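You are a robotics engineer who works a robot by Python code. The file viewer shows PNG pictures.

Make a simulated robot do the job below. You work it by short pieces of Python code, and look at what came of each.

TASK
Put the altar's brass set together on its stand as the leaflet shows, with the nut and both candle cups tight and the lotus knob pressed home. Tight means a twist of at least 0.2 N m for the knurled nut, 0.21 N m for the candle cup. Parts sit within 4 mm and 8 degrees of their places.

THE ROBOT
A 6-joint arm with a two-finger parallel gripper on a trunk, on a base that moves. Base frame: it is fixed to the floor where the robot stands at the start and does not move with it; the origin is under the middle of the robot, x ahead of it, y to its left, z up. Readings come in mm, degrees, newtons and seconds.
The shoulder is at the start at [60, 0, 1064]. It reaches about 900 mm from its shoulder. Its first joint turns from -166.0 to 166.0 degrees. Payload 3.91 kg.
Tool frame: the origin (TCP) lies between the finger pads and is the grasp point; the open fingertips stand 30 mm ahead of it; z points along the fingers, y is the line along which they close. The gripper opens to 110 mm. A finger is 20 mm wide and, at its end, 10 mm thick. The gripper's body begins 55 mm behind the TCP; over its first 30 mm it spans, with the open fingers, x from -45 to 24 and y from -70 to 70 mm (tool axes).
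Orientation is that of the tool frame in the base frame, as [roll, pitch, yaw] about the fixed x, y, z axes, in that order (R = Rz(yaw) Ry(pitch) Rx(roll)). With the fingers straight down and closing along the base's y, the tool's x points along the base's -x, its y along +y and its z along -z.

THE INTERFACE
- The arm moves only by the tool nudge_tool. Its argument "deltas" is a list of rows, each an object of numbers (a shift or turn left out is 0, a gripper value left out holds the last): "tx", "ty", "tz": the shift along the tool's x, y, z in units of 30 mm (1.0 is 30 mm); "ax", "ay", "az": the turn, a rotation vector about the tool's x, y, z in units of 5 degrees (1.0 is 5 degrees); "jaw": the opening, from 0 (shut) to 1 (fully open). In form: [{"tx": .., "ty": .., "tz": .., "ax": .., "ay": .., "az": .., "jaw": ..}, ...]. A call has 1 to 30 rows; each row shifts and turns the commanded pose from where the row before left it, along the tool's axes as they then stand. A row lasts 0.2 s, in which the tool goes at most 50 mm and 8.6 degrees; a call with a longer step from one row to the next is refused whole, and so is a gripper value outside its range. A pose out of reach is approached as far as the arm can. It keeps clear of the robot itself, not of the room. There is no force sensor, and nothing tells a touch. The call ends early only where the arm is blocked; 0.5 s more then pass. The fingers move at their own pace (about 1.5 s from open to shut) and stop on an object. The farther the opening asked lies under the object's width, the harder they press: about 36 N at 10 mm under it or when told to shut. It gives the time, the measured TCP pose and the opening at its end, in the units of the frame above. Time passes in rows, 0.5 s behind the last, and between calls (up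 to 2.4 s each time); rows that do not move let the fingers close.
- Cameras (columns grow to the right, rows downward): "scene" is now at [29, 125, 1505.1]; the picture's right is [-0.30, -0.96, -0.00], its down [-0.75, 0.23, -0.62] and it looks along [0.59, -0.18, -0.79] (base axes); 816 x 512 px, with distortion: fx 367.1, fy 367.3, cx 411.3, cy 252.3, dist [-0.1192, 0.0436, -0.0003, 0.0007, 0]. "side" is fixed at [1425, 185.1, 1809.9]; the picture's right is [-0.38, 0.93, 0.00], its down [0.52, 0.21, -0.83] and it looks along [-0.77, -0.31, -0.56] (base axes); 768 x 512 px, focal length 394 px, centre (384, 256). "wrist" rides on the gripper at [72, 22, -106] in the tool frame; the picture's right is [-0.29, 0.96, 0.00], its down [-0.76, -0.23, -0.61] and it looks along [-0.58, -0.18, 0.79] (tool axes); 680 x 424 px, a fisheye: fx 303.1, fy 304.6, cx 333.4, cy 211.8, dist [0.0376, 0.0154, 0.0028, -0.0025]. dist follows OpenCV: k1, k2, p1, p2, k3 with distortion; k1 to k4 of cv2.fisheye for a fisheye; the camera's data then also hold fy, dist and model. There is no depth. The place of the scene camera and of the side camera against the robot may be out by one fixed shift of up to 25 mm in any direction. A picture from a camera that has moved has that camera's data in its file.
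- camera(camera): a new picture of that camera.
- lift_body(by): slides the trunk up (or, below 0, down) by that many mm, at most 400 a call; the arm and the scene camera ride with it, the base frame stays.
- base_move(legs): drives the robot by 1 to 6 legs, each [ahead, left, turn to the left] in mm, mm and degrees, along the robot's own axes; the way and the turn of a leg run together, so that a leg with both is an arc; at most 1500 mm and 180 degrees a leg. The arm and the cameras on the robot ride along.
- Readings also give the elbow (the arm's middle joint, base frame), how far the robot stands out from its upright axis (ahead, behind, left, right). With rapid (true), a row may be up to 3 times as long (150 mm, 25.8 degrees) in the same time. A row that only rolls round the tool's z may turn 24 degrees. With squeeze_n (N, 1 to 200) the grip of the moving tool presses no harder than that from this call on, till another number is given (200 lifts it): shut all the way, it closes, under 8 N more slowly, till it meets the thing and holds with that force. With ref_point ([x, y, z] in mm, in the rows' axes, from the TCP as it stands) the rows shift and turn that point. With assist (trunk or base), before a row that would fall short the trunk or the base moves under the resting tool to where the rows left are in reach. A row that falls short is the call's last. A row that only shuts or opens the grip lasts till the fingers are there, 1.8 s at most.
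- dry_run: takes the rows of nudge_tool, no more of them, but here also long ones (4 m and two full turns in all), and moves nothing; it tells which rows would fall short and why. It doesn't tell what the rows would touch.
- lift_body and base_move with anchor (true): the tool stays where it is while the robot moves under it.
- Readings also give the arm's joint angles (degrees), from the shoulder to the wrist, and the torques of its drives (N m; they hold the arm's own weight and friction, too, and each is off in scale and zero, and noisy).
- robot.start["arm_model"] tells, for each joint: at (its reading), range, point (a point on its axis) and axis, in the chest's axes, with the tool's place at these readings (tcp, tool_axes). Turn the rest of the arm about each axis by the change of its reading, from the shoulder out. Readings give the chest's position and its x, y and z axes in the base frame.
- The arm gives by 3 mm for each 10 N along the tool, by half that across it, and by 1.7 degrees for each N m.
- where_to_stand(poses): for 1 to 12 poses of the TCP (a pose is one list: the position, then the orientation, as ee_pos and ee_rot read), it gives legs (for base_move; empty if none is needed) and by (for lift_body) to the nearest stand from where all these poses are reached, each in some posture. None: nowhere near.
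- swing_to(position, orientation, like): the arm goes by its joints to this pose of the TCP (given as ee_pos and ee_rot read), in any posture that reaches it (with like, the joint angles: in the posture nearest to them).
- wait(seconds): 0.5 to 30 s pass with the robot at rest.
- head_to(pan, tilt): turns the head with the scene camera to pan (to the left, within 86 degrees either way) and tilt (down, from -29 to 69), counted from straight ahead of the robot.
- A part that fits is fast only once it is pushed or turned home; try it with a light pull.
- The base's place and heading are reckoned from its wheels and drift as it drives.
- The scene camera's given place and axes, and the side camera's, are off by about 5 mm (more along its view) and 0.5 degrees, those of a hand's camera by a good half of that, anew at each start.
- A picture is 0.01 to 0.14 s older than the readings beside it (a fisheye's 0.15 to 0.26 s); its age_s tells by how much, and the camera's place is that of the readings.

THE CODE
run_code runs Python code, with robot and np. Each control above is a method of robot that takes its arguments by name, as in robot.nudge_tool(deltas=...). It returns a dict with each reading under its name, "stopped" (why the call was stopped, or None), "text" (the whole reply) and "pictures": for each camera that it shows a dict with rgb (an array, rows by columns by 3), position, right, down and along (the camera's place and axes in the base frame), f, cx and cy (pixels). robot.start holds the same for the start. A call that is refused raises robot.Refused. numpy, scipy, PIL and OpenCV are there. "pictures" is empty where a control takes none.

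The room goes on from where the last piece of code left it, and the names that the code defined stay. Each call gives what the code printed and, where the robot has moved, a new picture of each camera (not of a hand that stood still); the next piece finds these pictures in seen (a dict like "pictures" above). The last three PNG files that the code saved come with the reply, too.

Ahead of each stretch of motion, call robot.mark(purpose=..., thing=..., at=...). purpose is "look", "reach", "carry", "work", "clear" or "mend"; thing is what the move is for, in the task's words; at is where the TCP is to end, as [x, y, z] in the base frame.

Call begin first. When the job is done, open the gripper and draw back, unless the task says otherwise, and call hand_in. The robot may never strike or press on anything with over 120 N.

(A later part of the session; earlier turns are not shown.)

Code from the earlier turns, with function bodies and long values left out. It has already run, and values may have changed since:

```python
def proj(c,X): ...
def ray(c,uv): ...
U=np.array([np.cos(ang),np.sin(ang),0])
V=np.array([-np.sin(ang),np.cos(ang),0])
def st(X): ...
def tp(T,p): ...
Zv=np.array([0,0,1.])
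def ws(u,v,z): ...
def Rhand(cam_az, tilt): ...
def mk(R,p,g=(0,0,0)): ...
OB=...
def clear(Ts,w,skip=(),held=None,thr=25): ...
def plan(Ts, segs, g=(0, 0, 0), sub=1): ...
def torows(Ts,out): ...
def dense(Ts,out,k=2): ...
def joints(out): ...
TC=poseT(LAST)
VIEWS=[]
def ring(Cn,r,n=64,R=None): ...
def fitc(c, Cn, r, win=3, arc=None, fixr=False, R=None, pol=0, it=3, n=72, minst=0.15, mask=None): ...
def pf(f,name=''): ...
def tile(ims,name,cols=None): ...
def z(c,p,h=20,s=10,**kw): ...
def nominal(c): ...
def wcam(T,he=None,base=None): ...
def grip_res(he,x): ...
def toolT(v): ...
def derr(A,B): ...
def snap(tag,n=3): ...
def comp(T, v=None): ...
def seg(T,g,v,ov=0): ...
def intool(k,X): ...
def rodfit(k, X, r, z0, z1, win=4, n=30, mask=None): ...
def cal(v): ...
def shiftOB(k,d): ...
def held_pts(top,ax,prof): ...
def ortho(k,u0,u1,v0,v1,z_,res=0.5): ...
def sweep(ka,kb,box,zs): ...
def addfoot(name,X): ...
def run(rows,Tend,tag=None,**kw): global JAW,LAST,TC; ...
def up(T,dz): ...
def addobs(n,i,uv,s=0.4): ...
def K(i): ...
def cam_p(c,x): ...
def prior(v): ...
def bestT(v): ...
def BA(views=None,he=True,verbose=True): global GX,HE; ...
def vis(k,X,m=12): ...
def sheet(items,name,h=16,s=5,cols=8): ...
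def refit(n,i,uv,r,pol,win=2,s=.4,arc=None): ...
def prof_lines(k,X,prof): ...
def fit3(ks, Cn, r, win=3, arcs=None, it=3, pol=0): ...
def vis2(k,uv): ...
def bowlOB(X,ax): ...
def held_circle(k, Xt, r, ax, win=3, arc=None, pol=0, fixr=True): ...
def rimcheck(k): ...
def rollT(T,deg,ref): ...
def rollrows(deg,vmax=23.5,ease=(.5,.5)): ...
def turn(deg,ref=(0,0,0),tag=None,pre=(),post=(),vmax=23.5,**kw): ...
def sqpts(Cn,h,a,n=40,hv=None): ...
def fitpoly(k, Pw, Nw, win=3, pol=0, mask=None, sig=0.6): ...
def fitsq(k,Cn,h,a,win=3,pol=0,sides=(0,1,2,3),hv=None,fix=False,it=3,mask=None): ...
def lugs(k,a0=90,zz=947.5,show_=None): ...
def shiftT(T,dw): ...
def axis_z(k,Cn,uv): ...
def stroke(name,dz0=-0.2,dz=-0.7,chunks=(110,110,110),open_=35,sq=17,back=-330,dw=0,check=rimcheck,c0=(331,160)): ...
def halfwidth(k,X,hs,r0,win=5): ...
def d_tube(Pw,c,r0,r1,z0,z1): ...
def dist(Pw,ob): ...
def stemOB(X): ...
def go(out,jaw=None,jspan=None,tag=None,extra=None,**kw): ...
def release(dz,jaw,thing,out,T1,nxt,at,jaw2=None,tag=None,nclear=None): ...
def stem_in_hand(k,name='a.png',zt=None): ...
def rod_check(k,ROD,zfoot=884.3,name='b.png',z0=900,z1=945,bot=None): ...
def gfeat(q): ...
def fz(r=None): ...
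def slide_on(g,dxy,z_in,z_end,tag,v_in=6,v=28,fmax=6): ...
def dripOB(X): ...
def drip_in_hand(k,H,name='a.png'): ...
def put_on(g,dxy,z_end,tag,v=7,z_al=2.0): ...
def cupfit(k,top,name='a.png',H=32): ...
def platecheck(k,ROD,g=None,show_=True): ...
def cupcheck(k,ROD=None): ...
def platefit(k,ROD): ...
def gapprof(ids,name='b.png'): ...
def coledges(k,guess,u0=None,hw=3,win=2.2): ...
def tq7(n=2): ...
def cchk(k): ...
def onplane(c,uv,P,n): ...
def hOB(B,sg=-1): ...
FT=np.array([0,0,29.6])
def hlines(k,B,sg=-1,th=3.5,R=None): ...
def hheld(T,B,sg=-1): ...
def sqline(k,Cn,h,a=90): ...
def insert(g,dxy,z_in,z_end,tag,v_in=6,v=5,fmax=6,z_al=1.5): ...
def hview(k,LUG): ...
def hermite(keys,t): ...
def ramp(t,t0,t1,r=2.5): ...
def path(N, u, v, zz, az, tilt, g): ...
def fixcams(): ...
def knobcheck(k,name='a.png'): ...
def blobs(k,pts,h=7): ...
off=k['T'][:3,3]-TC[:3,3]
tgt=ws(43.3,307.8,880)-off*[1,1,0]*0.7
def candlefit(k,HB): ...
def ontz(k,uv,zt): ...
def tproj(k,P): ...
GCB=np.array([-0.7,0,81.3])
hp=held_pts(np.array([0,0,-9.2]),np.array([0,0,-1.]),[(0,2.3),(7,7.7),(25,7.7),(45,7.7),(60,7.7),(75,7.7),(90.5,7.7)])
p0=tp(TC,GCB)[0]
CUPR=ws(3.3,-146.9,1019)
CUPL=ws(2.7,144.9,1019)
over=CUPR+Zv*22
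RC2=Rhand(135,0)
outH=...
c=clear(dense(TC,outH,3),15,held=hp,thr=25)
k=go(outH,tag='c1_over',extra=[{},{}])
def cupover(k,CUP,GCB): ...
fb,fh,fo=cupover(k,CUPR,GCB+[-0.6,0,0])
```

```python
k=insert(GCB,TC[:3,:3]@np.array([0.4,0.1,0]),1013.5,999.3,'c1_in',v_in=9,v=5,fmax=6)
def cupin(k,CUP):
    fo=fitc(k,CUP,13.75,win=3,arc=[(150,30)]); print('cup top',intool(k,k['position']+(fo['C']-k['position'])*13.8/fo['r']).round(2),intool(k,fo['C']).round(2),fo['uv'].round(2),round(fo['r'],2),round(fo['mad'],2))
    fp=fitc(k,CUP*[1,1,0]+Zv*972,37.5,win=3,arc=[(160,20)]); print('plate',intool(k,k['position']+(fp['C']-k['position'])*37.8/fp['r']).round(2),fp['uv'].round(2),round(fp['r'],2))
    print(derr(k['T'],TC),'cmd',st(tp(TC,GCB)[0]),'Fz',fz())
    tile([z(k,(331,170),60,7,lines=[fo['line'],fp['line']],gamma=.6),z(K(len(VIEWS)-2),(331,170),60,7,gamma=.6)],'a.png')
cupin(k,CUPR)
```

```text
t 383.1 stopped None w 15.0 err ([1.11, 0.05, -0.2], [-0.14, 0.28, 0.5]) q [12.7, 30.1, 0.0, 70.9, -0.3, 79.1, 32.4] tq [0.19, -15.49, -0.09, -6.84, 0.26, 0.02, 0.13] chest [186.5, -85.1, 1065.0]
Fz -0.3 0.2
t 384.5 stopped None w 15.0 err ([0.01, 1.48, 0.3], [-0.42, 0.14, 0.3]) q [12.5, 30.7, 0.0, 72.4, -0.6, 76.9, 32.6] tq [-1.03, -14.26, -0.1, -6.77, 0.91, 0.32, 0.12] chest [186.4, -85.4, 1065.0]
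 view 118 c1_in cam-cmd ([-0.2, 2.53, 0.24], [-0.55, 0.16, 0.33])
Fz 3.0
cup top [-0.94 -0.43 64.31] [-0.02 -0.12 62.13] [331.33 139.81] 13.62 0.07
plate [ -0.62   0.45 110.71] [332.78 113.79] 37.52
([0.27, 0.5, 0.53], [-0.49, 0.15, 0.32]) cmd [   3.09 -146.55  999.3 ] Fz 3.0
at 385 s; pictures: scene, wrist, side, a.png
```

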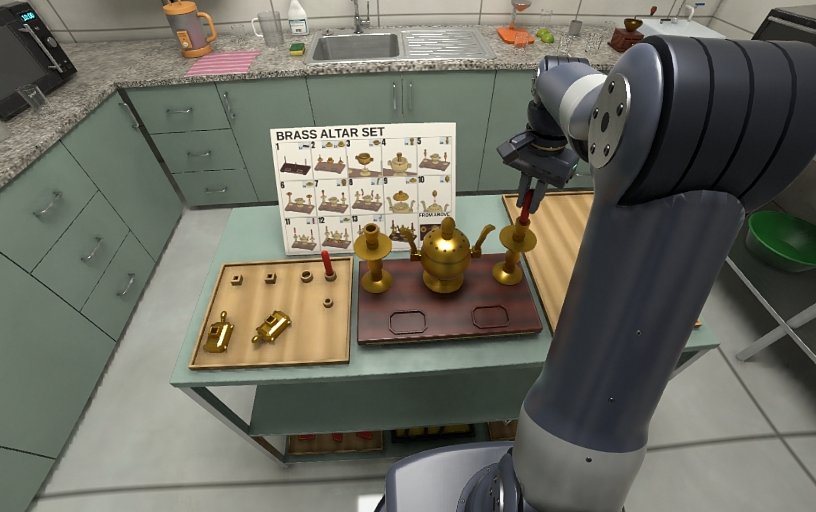

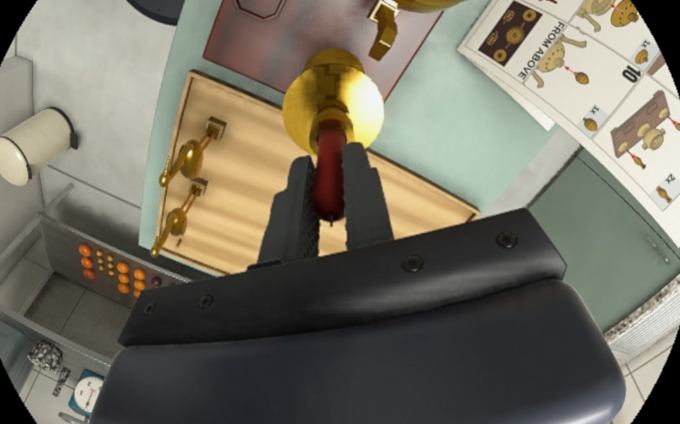

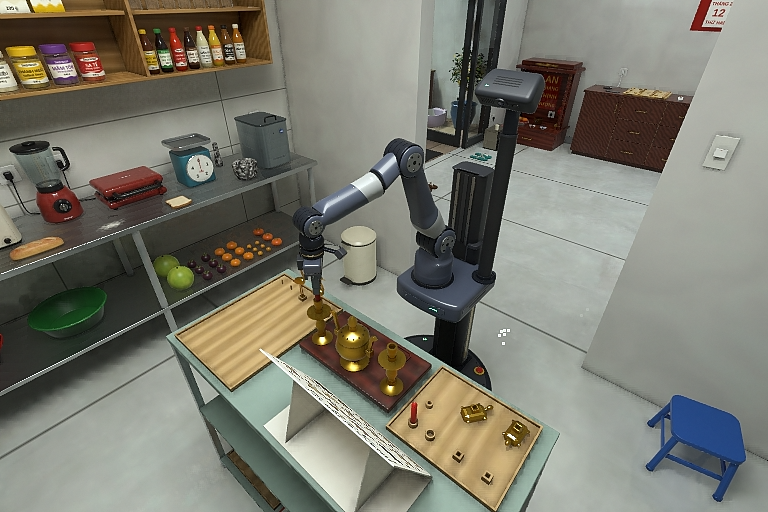

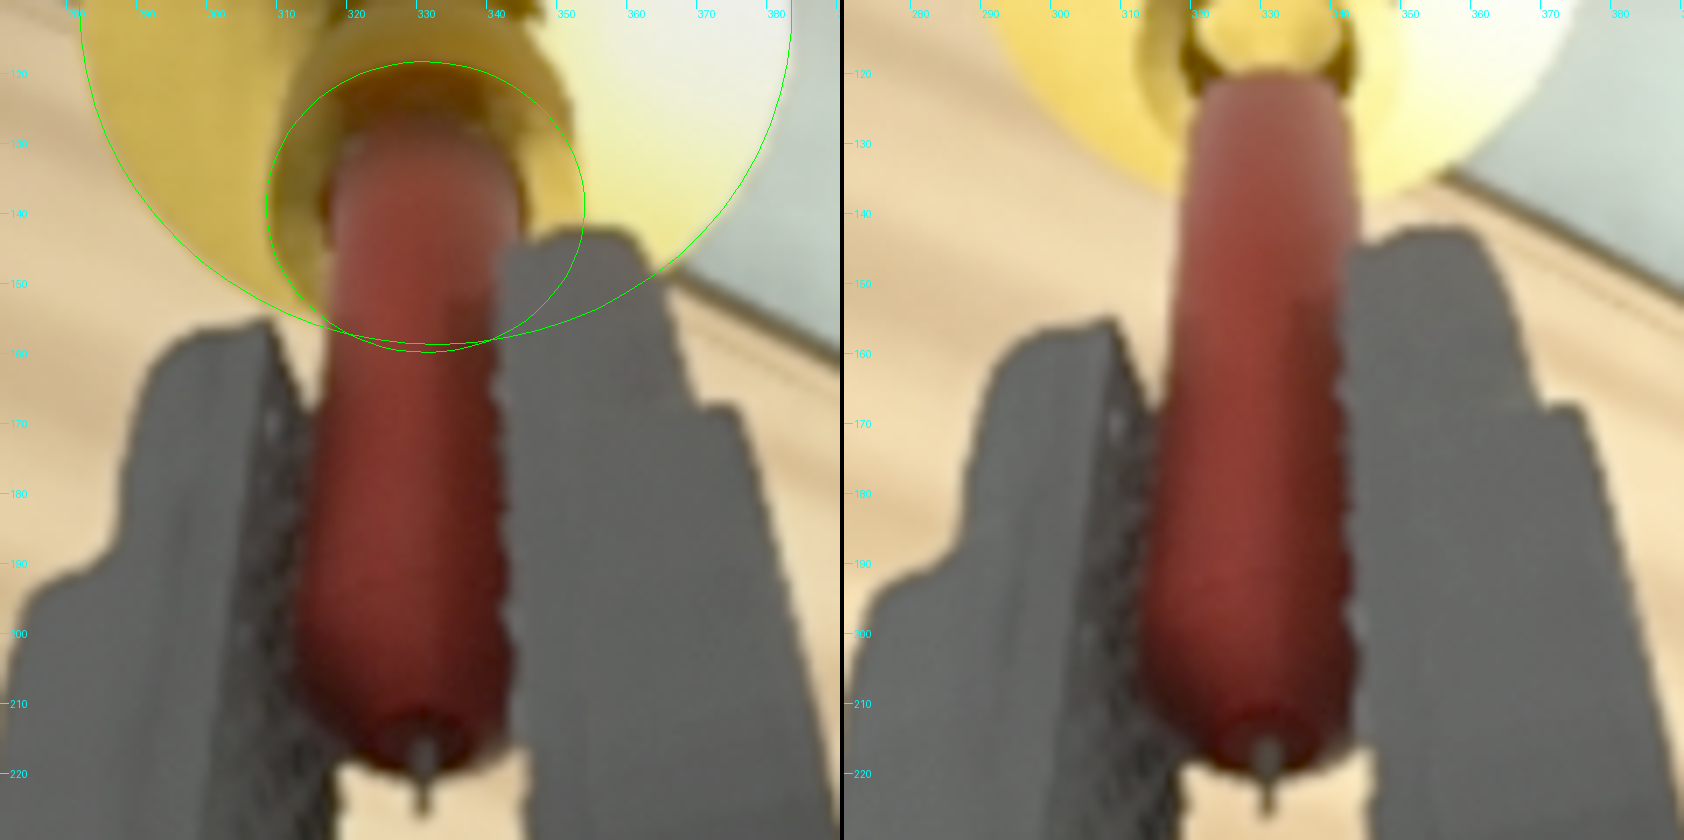

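```python
def candleOB(B): return [('cyl',B*[1,1,0],7.8,B[2],B[2]+85),('cyl',B*[1,1,0],3,B[2],B[2]+91.5),('cyl',B*[1,1,0],1,B[2],B[2]+98)]
OB['candleR']=candleOB(CUPR-Zv*18)
T1=shiftT(TC,Zv*0.6-V*0.5); p0=tp(T1,FT)[0]; print(st(p0))
RCb=Rhand(108,0); CA2=ws(42.8,253.8,880); pre=CA2*[1,1,0]+Zv*936
N=22; t=np.arange(1,N+1.); s0=st(p0); s1=st(pre)
zz=s0[2]+(1112-s0[2])*ramp(t,0,5,2)+(1056-1112)*ramp(t,7,14,3)+(s1[2]-1056)*ramp(t,15.5,22,2.5)
w=ramp(t,3.6,17.6,3)
TCs=TC; TC=T1; outH=path(N,s0[0]+(s1[0]-s0[0])*ramp(t,3.6,12,3),s0[1]+(s1[1]-s0[1])*w,zz,135+(108-135)*w,0,FT); TC=TCs
c=clear(dense(T1,outH,3),31,thr=25); print(len(outH),c); print(joints(outH))
for T in outH: print(st(tp(T,FT)[0]))
print(clear(dense(outH[-1],[mk(RCb,CA2,FT)],6),32,thr=30))
assert min(v[0] for kk,v in c.items() if kk[1] not in('table',))>6
k=release(0.6,31,'candle',outH,T1,'candle',mk(RCb,CA2,FT)[:3,3],tag='c2_pre')
fo=fitc(k,ws(43,253.5,843),9.8,win=3,arc=[(160,20)],pol=1); print('holder',intool(k,fo['C']),st(fo['C']),fo['r'],fo['mad'])
fs=fitc(k,ws(43,253.5,912.5),7.7,win=4); print('shoulder',intool(k,fs['C']),st(fs['C']),fs['r'],fs['mad'])
print(derr(k['T'],TC))
tile([z(k,(331,135),50,9,lines=[fo['line'],fs['line']],gamma=.7)],'a.png')
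```

```text
[   2.59 -146.55 1051.6 ]
max step 39.2 mm 2.5 deg
22 {('fing', 'candleR'): (7.5, 7), ('fing', 'candle2'): (17.3, 65)}
('qmin', array([-29.74,  28.42,   0.  ,  44.89,  -0.  ,  72.11,  32.29]), 'qmax', array([ 13.05,  54.14,   0.  ,  72.09,   0.03,  87.33, 102.09]), 'end', array([-29.74,  54.14,   0.  ,  53.71,   0.  ,  72.11, 102.09]), 'step', array([4.31, 2.63, 0.  , 4.44, 0.63, 4.18, 6.77]))
[   2.59 -146.55 1056.63]
[   2.59 -146.55 1071.73]
[   2.59 -146.55 1091.87]
[   2.79 -145.58 1106.97]
[   5.03 -134.66 1112.  ]
[   9.74 -111.61 1112.  ]
[  16.74  -77.4  1112.  ]
[  24.19  -41.   1109.67]
[  31.63   -4.61 1102.67]
[  37.84   31.79 1091.  ]
[  41.56   68.18 1077.  ]
[  42.8   104.58 1065.33]
[  42.8   140.97 1058.33]
[  42.8   177.37 1056.  ]
[  42.8   212.79 1056.  ]
[  42.8   238.27 1054.5 ]
[  42.8   251.62 1042.5 ]
[  42.8  253.8 1018.5]
[ 42.8 253.8 988.5]
[ 42.8 253.8 960. ]
[ 42.8 253.8 942. ]
[ 42.8 253.8 936. ]
{('fing', 'candle2'): (8.1, 5), ('body', 'dripL'): (28.4, 5)}
t 385.2 stopped None w 30.9 err ([-0.18, 2.55, -0.1], [-0.07, 0.21, 0.4]) q [12.6, 30.7, 0.0, 72.4, -0.2, 77.0, 32.4] tq [1.22, -15.19, 0.0, -7.66, 0.3, 0.06, 0.05] chest [186.5, -85.0, 1064.9]
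t 390.1 stopped None w 30.9 err ([-2.54, 1.22, -2.0], [-0.03, 0.09, 0.5]) q [-30.0, 53.9, 0.0, 54.2, 0.0, 71.9, 101.7] tq [0.37, -21.17, 0.1, -7.32, 0.19, 0.06, 0.16] chest [186.9, -84.1, 1063.9]
 view 119 c2_pre cam-cmd ([-2.18, 3.37, -2.31], [-0.15, 0.04, 0.6])
holder [ -2.32   0.45 122.04] [ 43.08 252.18 843.  ] 9.796392989493548 0.07834858002373668
shoulder [-1.7   0.53 52.54] [ 43.03 252.9  912.5 ] 7.913488915836968 0.1477125693337058
([-0.75, 0.63, -0.56], [-0.09, 0.07, 0.55])
at 390 s; pictures: scene, wrist, side, a.png
```

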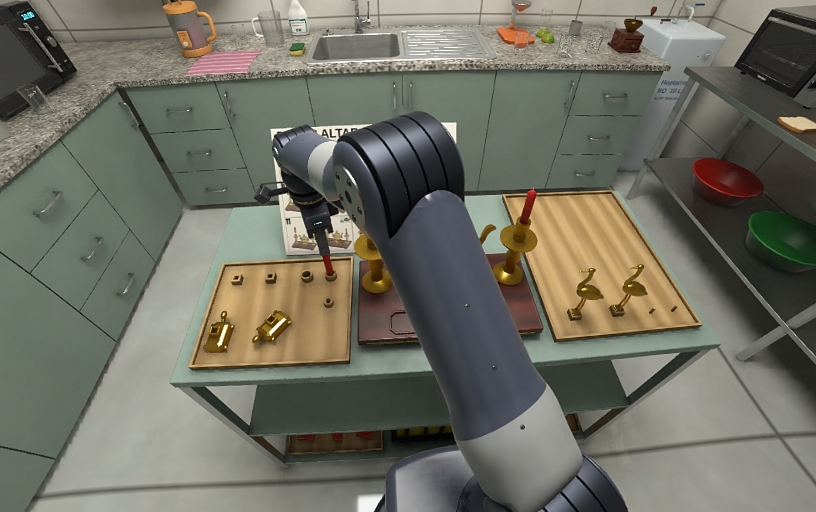

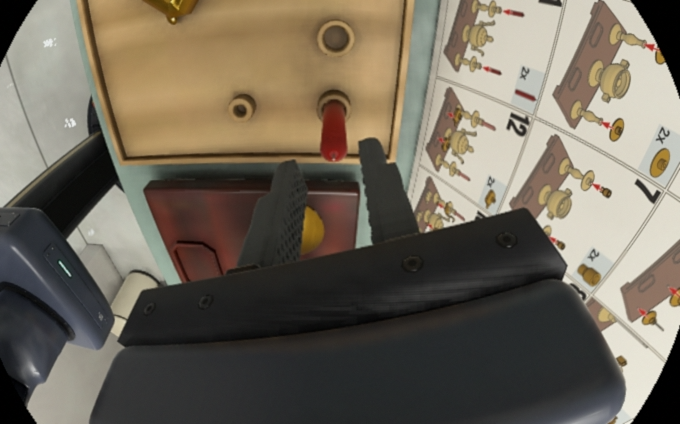

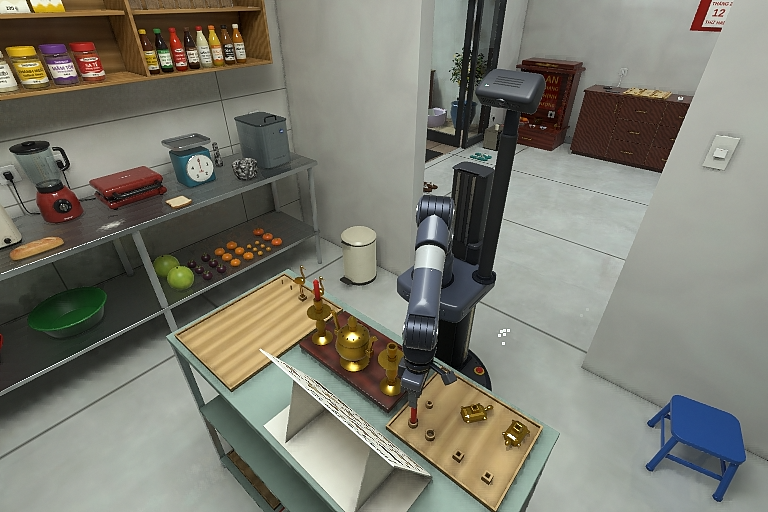

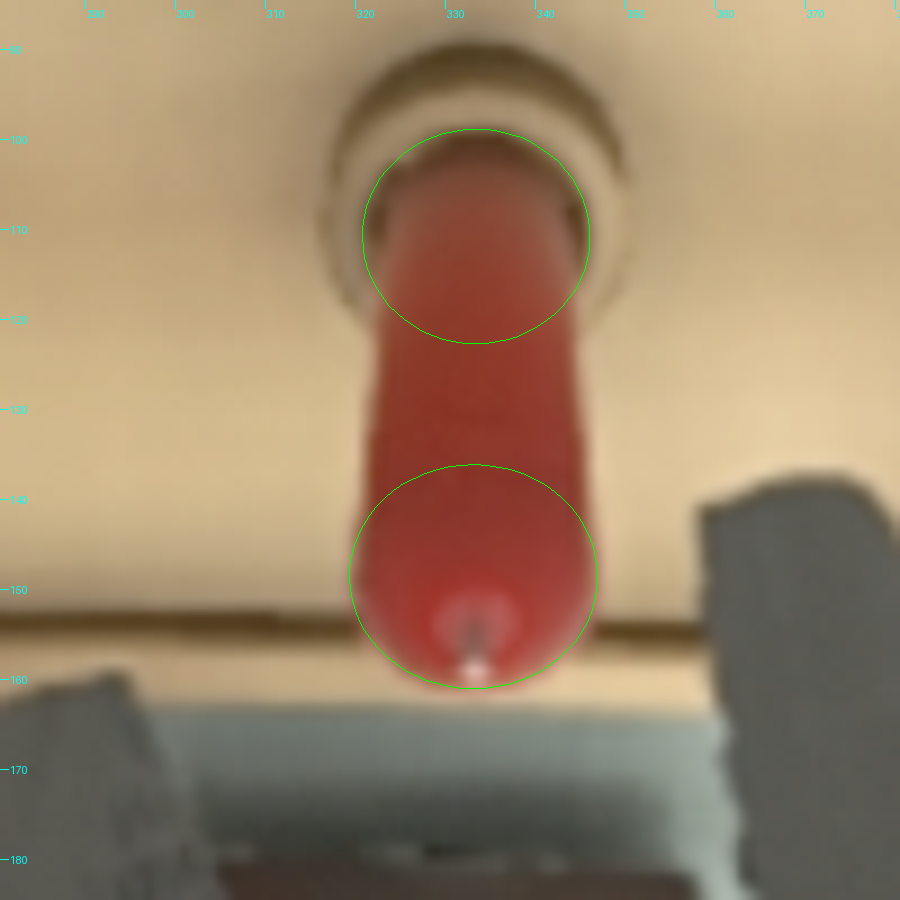

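```python
off=k['T'][:3,3]-TC[:3,3]
tgt=ws(43.05,252.6,880)-off*[1,1,0]*0.7
k=go(plan(TC,[(tgt,None,20,0)],FT),extra=[{},{'jaw':0},{}],tag='c2_grip',squeeze_n=22); print(fz())
fo,fs=candlefit(k,ws(43.05,252.4,843))
print('holder',ontz(k,fo['uv'],66.3).round(2))
TU1=ws(-87.1,364.3,861.7); TU2=ws(-107.1,475.6,862)
for nm,X in (('t1',TU1),('t2',TU2)):
    L=[]
    for i in range(len(VIEWS)):
        kk=K(i); p=proj(kk,X-Zv*15)[0]; D=np.linalg.norm(X-kk['position'])
        if 30<p[0]<650 and 25<p[1]<400 and vis2(kk,p) and D<330:
            d=X-kk['position']; L.append((i,round(D),round(np.degrees(np.arcsin(-d[2]/D)))))
    print(nm,L)
ims=[]
for i,X in ((63,TU1),(62,TU1),(80,TU1),(95,TU1),(94,TU2),(100,TU2)):
    kk=K(i); D=np.linalg.norm(X-Zv*15-kk['position']); h=int(52*310/D); ims.append(z(kk,proj(kk,X-Zv*18)[0],h,max(1,int(320/h)),gamma=.7))
tile(ims,'b.png',3)
```

```text
t 393.4 stopped None w 14.8 err ([-2.75, 1.15, -1.9], [-0.29, -0.09, 0.1]) q [-29.8, 58.1, 0.0, 56.7, -0.3, 65.2, 102.2] tq [1.54, -22.4, 0.01, -6.25, -0.01, -0.01, 0.06] chest [187.0, -84.0, 1063.8]
 view 120 c2_grip cam-cmd ([-3.54, 2.42, -0.92], [-0.28, -0.15, 0.18])
-0.4
holder [-1.2   0.01 66.38] [ 42.99 251.09 843.  ] 0.14 28
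shoulder [-1.12  0.18 -3.12] [ 42.98 251.57 912.5 ] 0.1 21
([-1.1, 0.4, -0.23], [-0.28, -0.12, 0.14])
holder [-1.17  0.02 66.3 ]
t1 [(22, 247, 50), (53, 317, 40), (62, 205, 54), (63, 170, 44), (80, 179, 58), (94, 263, 51), (95, 225, 41)]
t2 [(62, 283, 36), (63, 259, 27), (94, 271, 48), (95, 231, 40), (100, 268, 50), (101, 231, 41)]
at 393 s; pictures: scene, wrist, side, a.png, b.png
```

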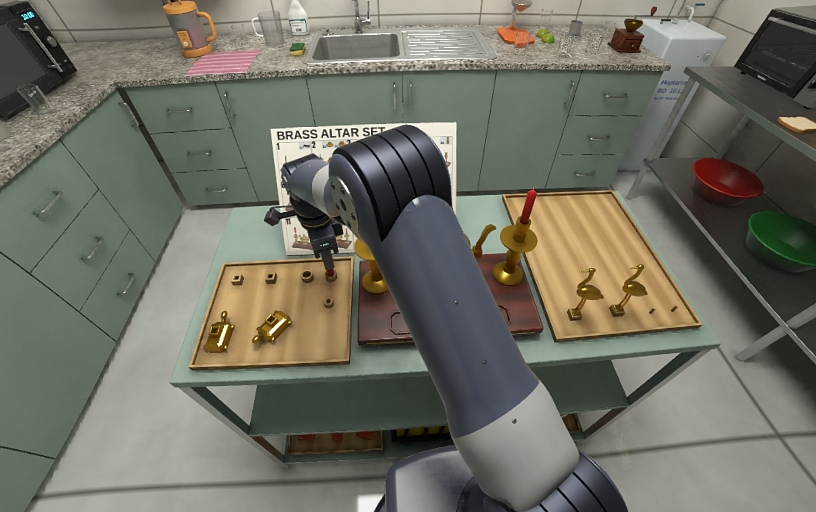

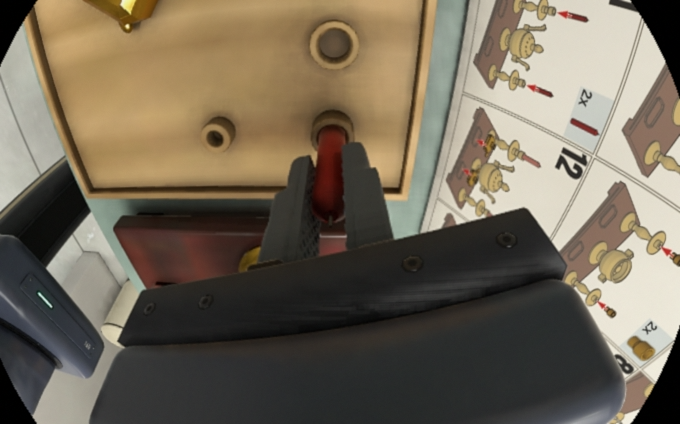

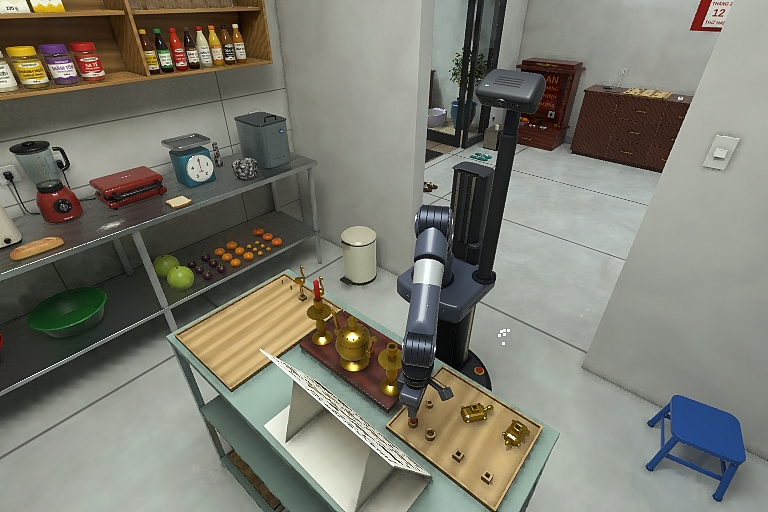

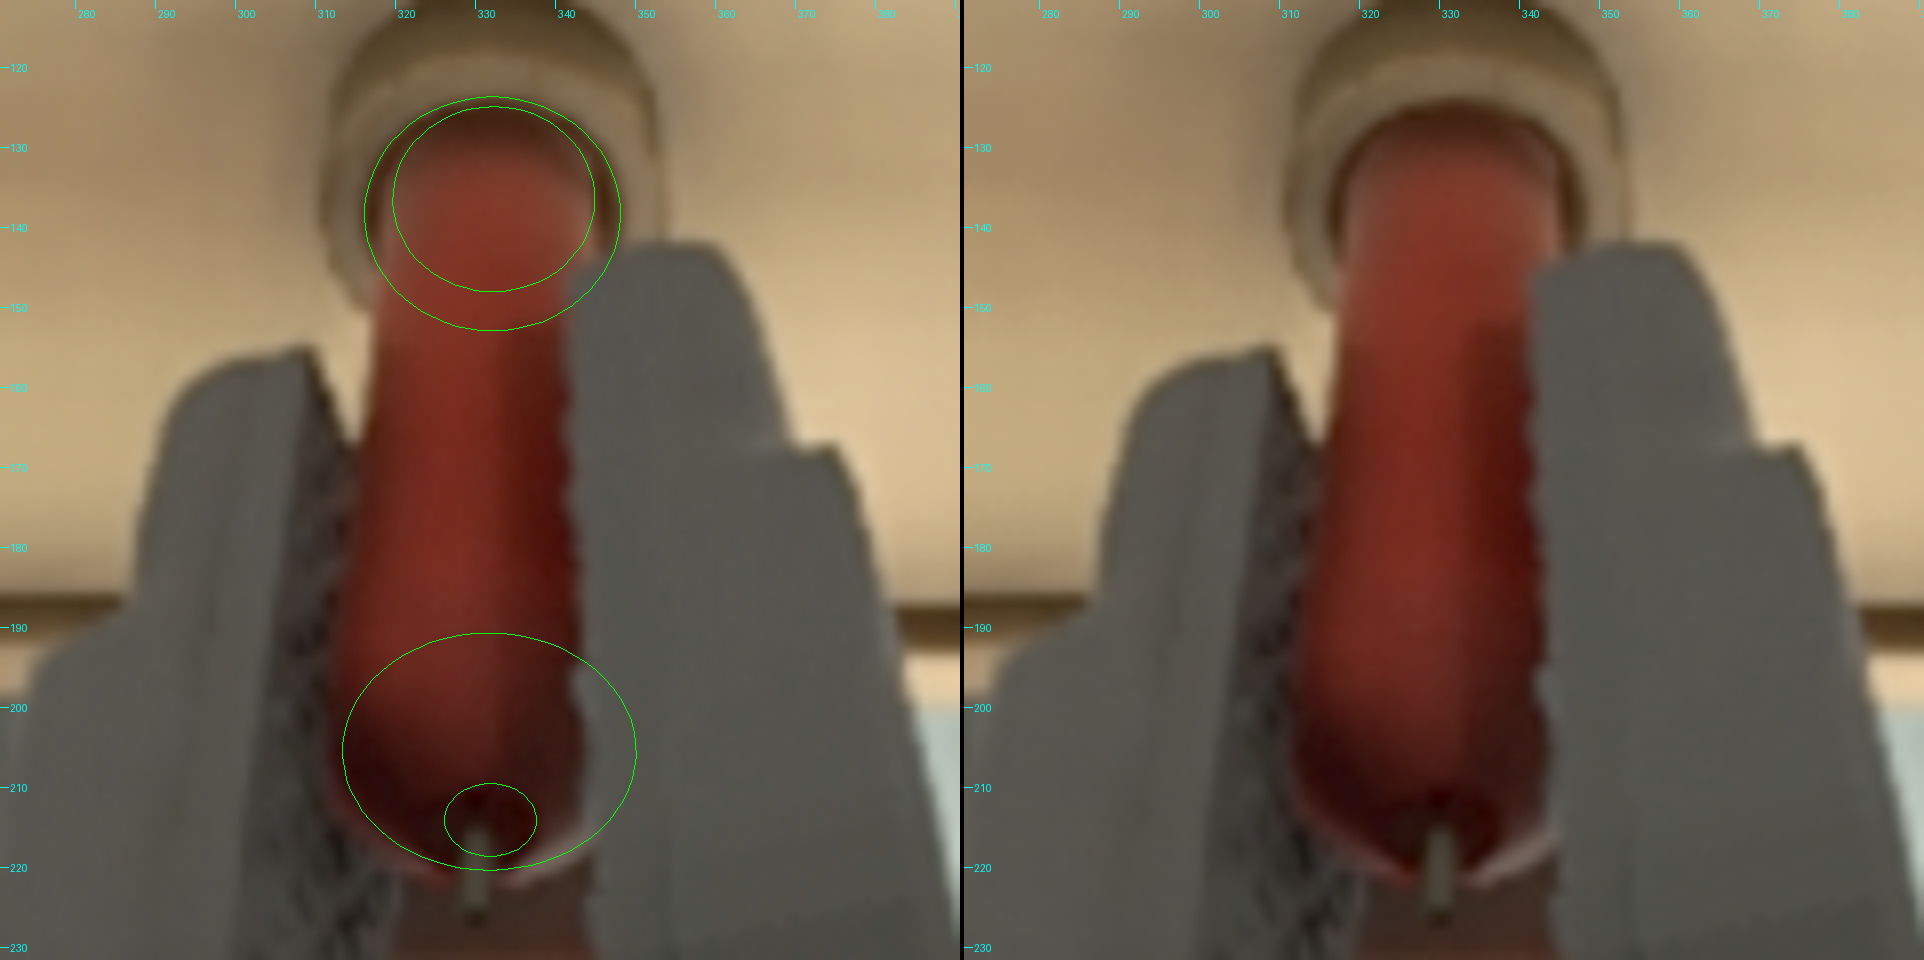

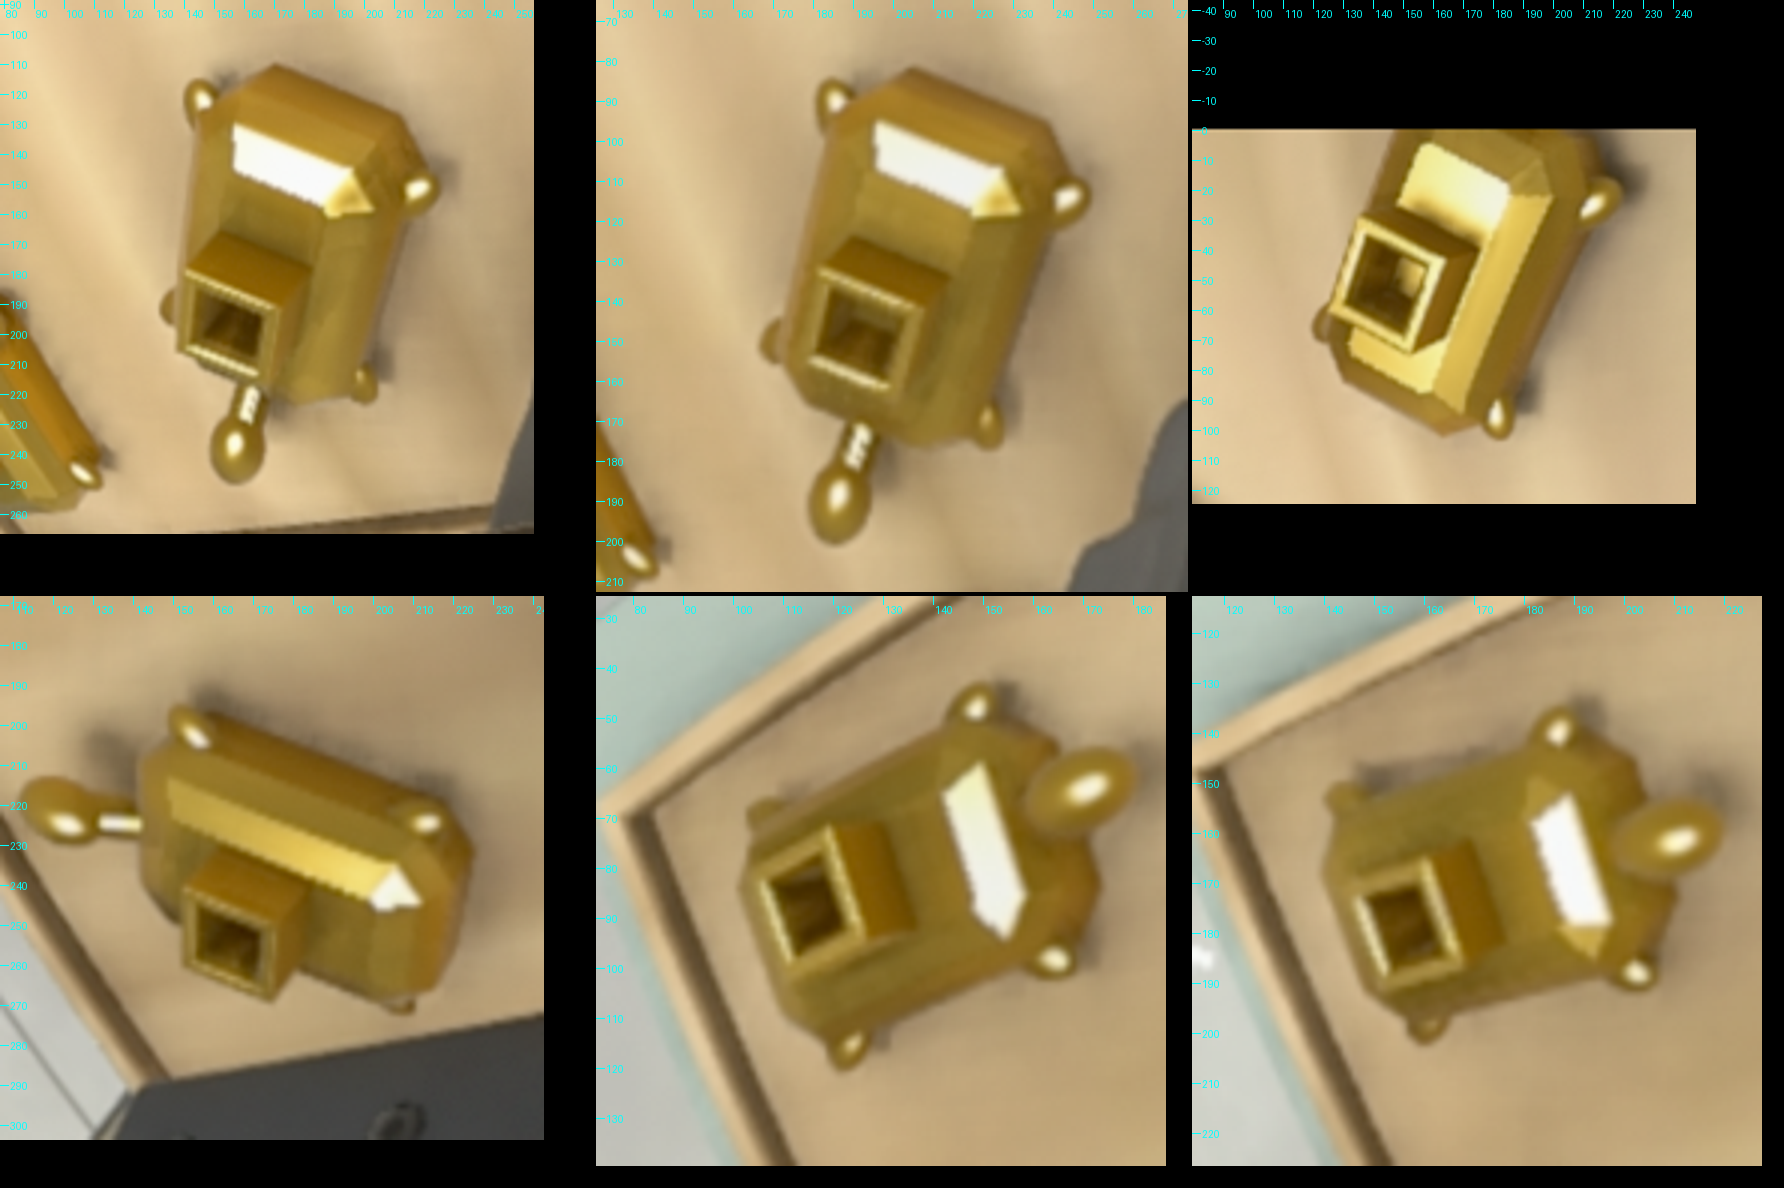

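```python
OB.pop('candle2',None); GCB=np.array([-1.2,-0.3,81.3])
s0=st(tp(TC,GCB)[0]); s1=st(CUPL)+[0,0,22]
N=15; t=np.arange(1,N+1.)
zz=s0[2]+20*ramp(t,0,4.2,2)+(s1[2]-s0[2]-20)*ramp(t,2.6,10.6,2.5)
w=ramp(t,8.0,15,2.8)
RC3=Rhand(165,0)
outH=path(N,s0[0]+(s1[0]-s0[0])*w,s0[1]+(s1[1]-s0[1])*w,zz,108+57*ramp(t,5.6,15,2.2),0,GCB)
c=clear(dense(TC,outH,3),15,held=hp,thr=30); print(len(outH),c); print(joints(outH))
for T in outH: print(st(tp(T,GCB)[0]))
assert min(v[0] for kk,v in c.items() if kk[1] not in('table',))>12
robot.mark(purpose='carry',thing='candle',at=mk(RC3,CUPL-Zv*18,GCB)[:3,3].tolist())
k=go(outH,tag='c2_over',extra=[{},{}]); print(fz())
fb,fh,fo=cupover(k,CUPL,GCB)
```

```text
max step 35.0 mm 7.9 deg
15 {('body', 'dripL'): (26.6, 4), ('held', 'table'): (2.1, 0), ('held', 'cupL'): (21.5, 38)}
('qmin', array([-29.43,  32.49,   0.  ,  41.82,   0.06,  65.81,  36.55]), 'qmax', array([-21.21,  57.95,   0.  ,  62.47,   0.07,  91.92, 101.76]), 'end', array([-21.21,  32.49,   0.  ,  62.47,   0.07,  84.96,  36.55]), 'step', array([1.95, 3.55, 0.  , 5.76, 0.37, 5.1 , 9.87]))
[ 43.66 250.93 830.57]
[ 43.66 250.93 837.39]
[ 43.66 250.93 846.15]
[ 43.66 250.93 861.94]
[ 43.66 250.93 888.66]
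[ 43.66 250.93 923.63]
[ 43.66 250.93 958.66]
[ 43.66 250.93 993.7 ]
[  41.92  246.42 1023.06]
[  36.69  232.89 1038.48]
[  28.06  210.53 1041.  ]
[  18.3   185.29 1041.  ]
[   9.67  162.93 1041.  ]
[   4.44  149.41 1041.  ]
[   2.7  144.9 1041. ]
t 396.9 stopped None w 14.8 err ([-2.67, -0.21, -0.6], [-0.24, 0.27, 0.5]) q [-21.5, 32.6, 0.0, 62.5, -0.1, 85.2, 36.4] tq [0.44, -16.06, -0.13, -7.88, 0.2, 0.08, 0.15] chest [186.6, -84.3, 1063.9]
 view 121 c2_over cam-cmd ([-1.79, 1.57, 0.64], [-0.3, 0.15, 0.61])
1.0
candle bottom [-1.34 -0.55 81.3 ] [   1.79  144.15 1041.41] 0.16 22
hole [ -1.12   0.96 103.71] [   1.88  145.57 1019.  ] 8.8 0.11 42
outer [ -1.71   0.89 103.71] [   2.43  145.35 1019.  ] 13.4 0.15 29
plate [ -2.76   0.81 150.7 ] [  3.25 144.79 972.  ] 38.08 0.1 40
([-0.69, -0.1, 0.41], [-0.27, 0.21, 0.56])
at 397 s; pictures: scene, wrist, side, a.png
```

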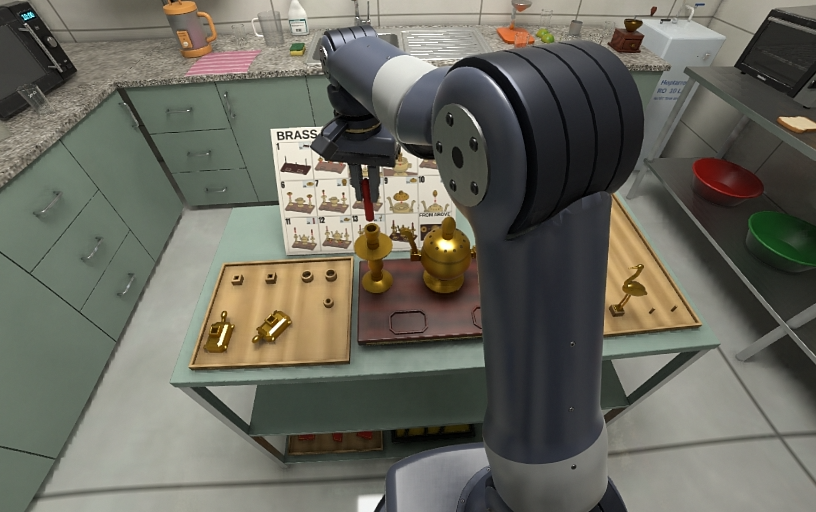

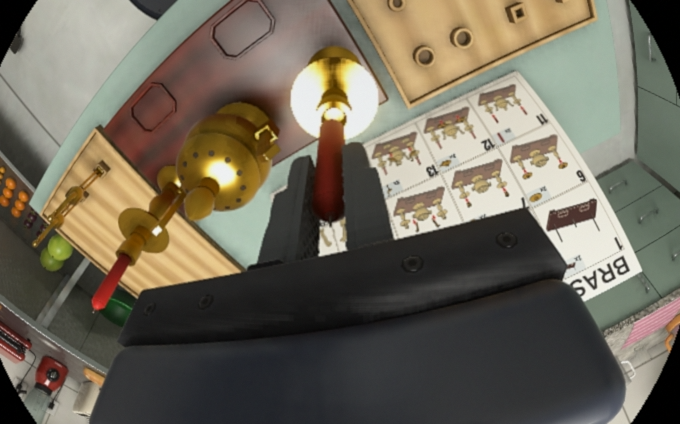

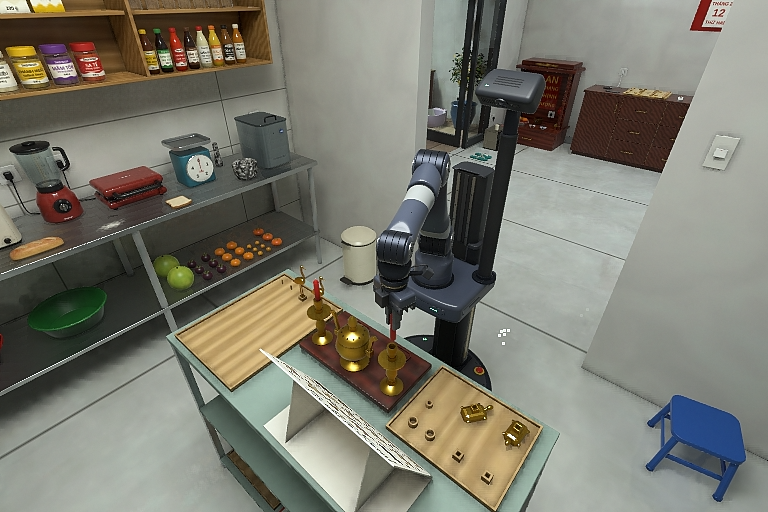

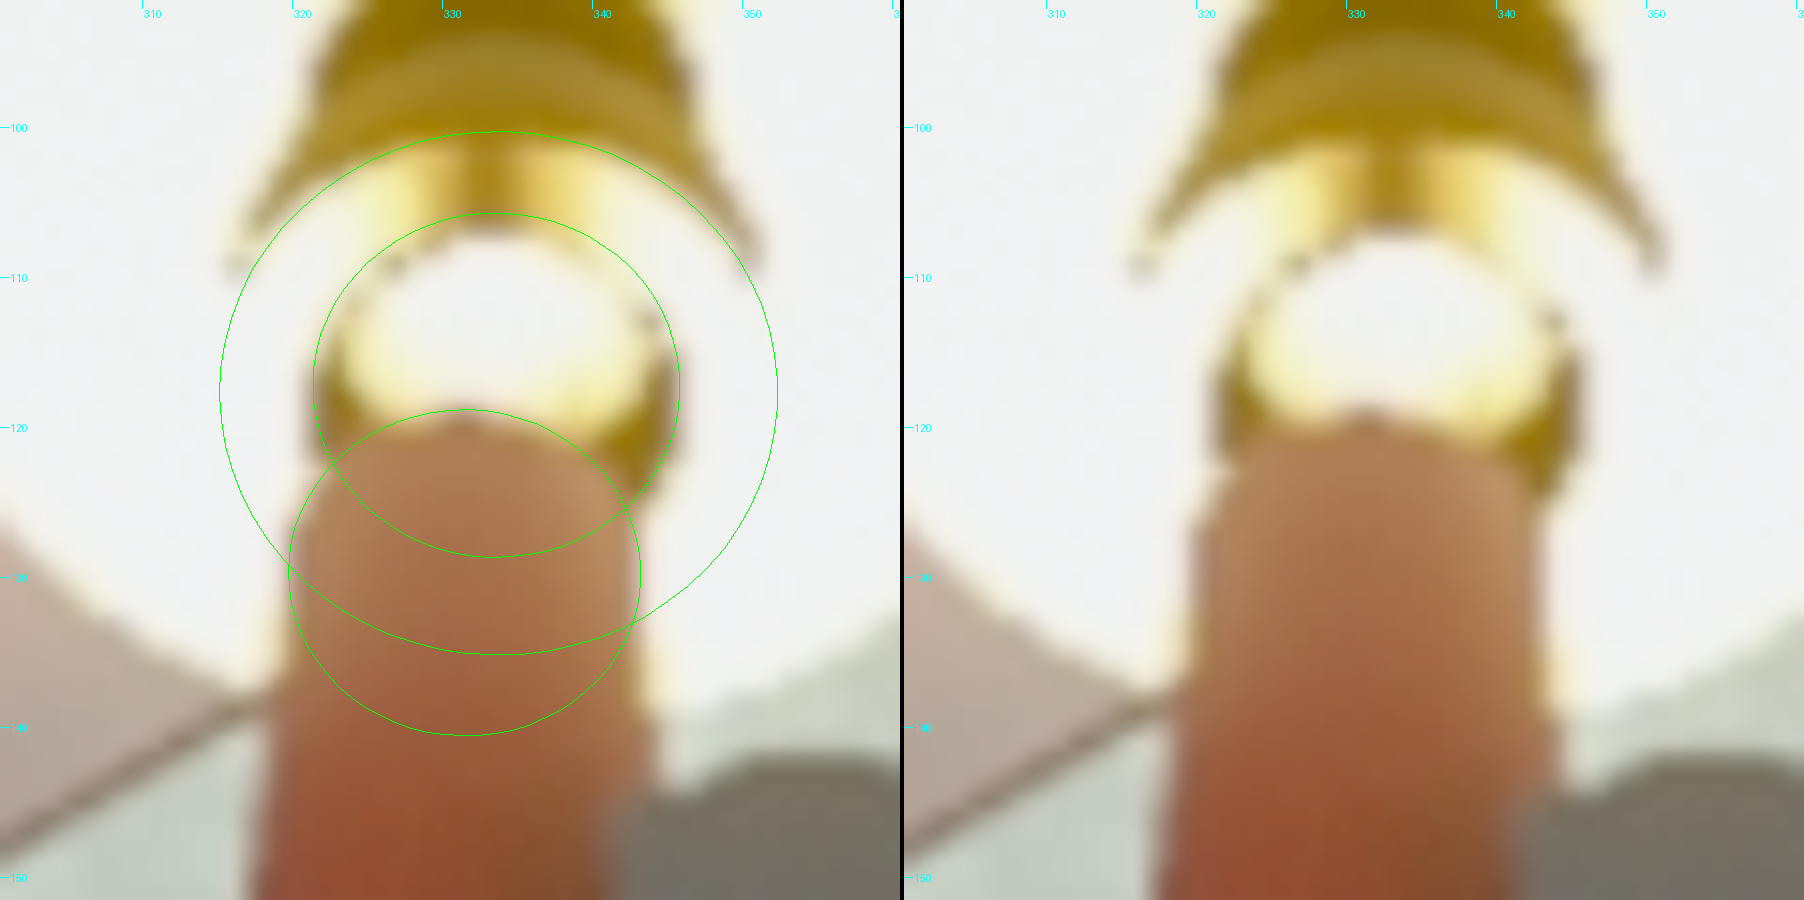

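```python
k=insert(GCB,U*0.65+V*0.9,1013.5,998.8,'c2_in',v_in=9,v=5,fmax=6)
cupin(k,CUPL)
# leaflet steps 12 and 13 and the plan view, from stored pictures
tile([z(K(120),(488,172),50,8,gamma=1),z(K(121),(395,155),32,12,gamma=1),z(K(107),(422,210),40,10,gamma=1),z(K(103),(178,115),48,8,gamma=1),z(K(110),(437,165),36,11,gamma=1),z(K(103),(212,190),44,9,gamma=1)],'b.png',3)
```

```text
t 398.6 stopped None w 14.8 err ([-0.69, 3.1, 1.5], [-0.21, 0.37, 0.5]) q [-21.7, 33.9, 0.0, 64.9, 0.0, 81.5, 36.6] tq [1.21, -14.28, 0.05, -6.48, 0.17, -0.29, 0.07] chest [186.4, -85.0, 1063.7]
Fz 1.0 5.1
t 400.2 stopped None w 15.2 err ([0.57, 2.15, 10.8], [0.19, -0.46, 0.5]) q [-21.6, 33.8, 0.0, 66.1, 0.0, 79.6, 36.6] tq [-0.37, -4.51, 0.06, 1.67, 0.4, 0.36, 0.11] chest [185.0, -84.2, 1062.7]
 view 122 c2_in cam-cmd ([-0.37, 2.93, 10.52], [0.12, -0.53, 0.34])
Fz 24.3
cup top [ 1.87 -1.77 67.35] [-0.24 -2.53 72.65] [327.9  134.38] 14.22 0.13
plate [  0.55  -2.4  118.23] [328.77 110.22] 38.04
([0.8, 1.64, 11.56], [0.16, -0.5, 0.42]) cmd [  3.35 145.8  998.8 ] Fz 24.3
at 400 s; pictures: scene, wrist, side, a.png
```

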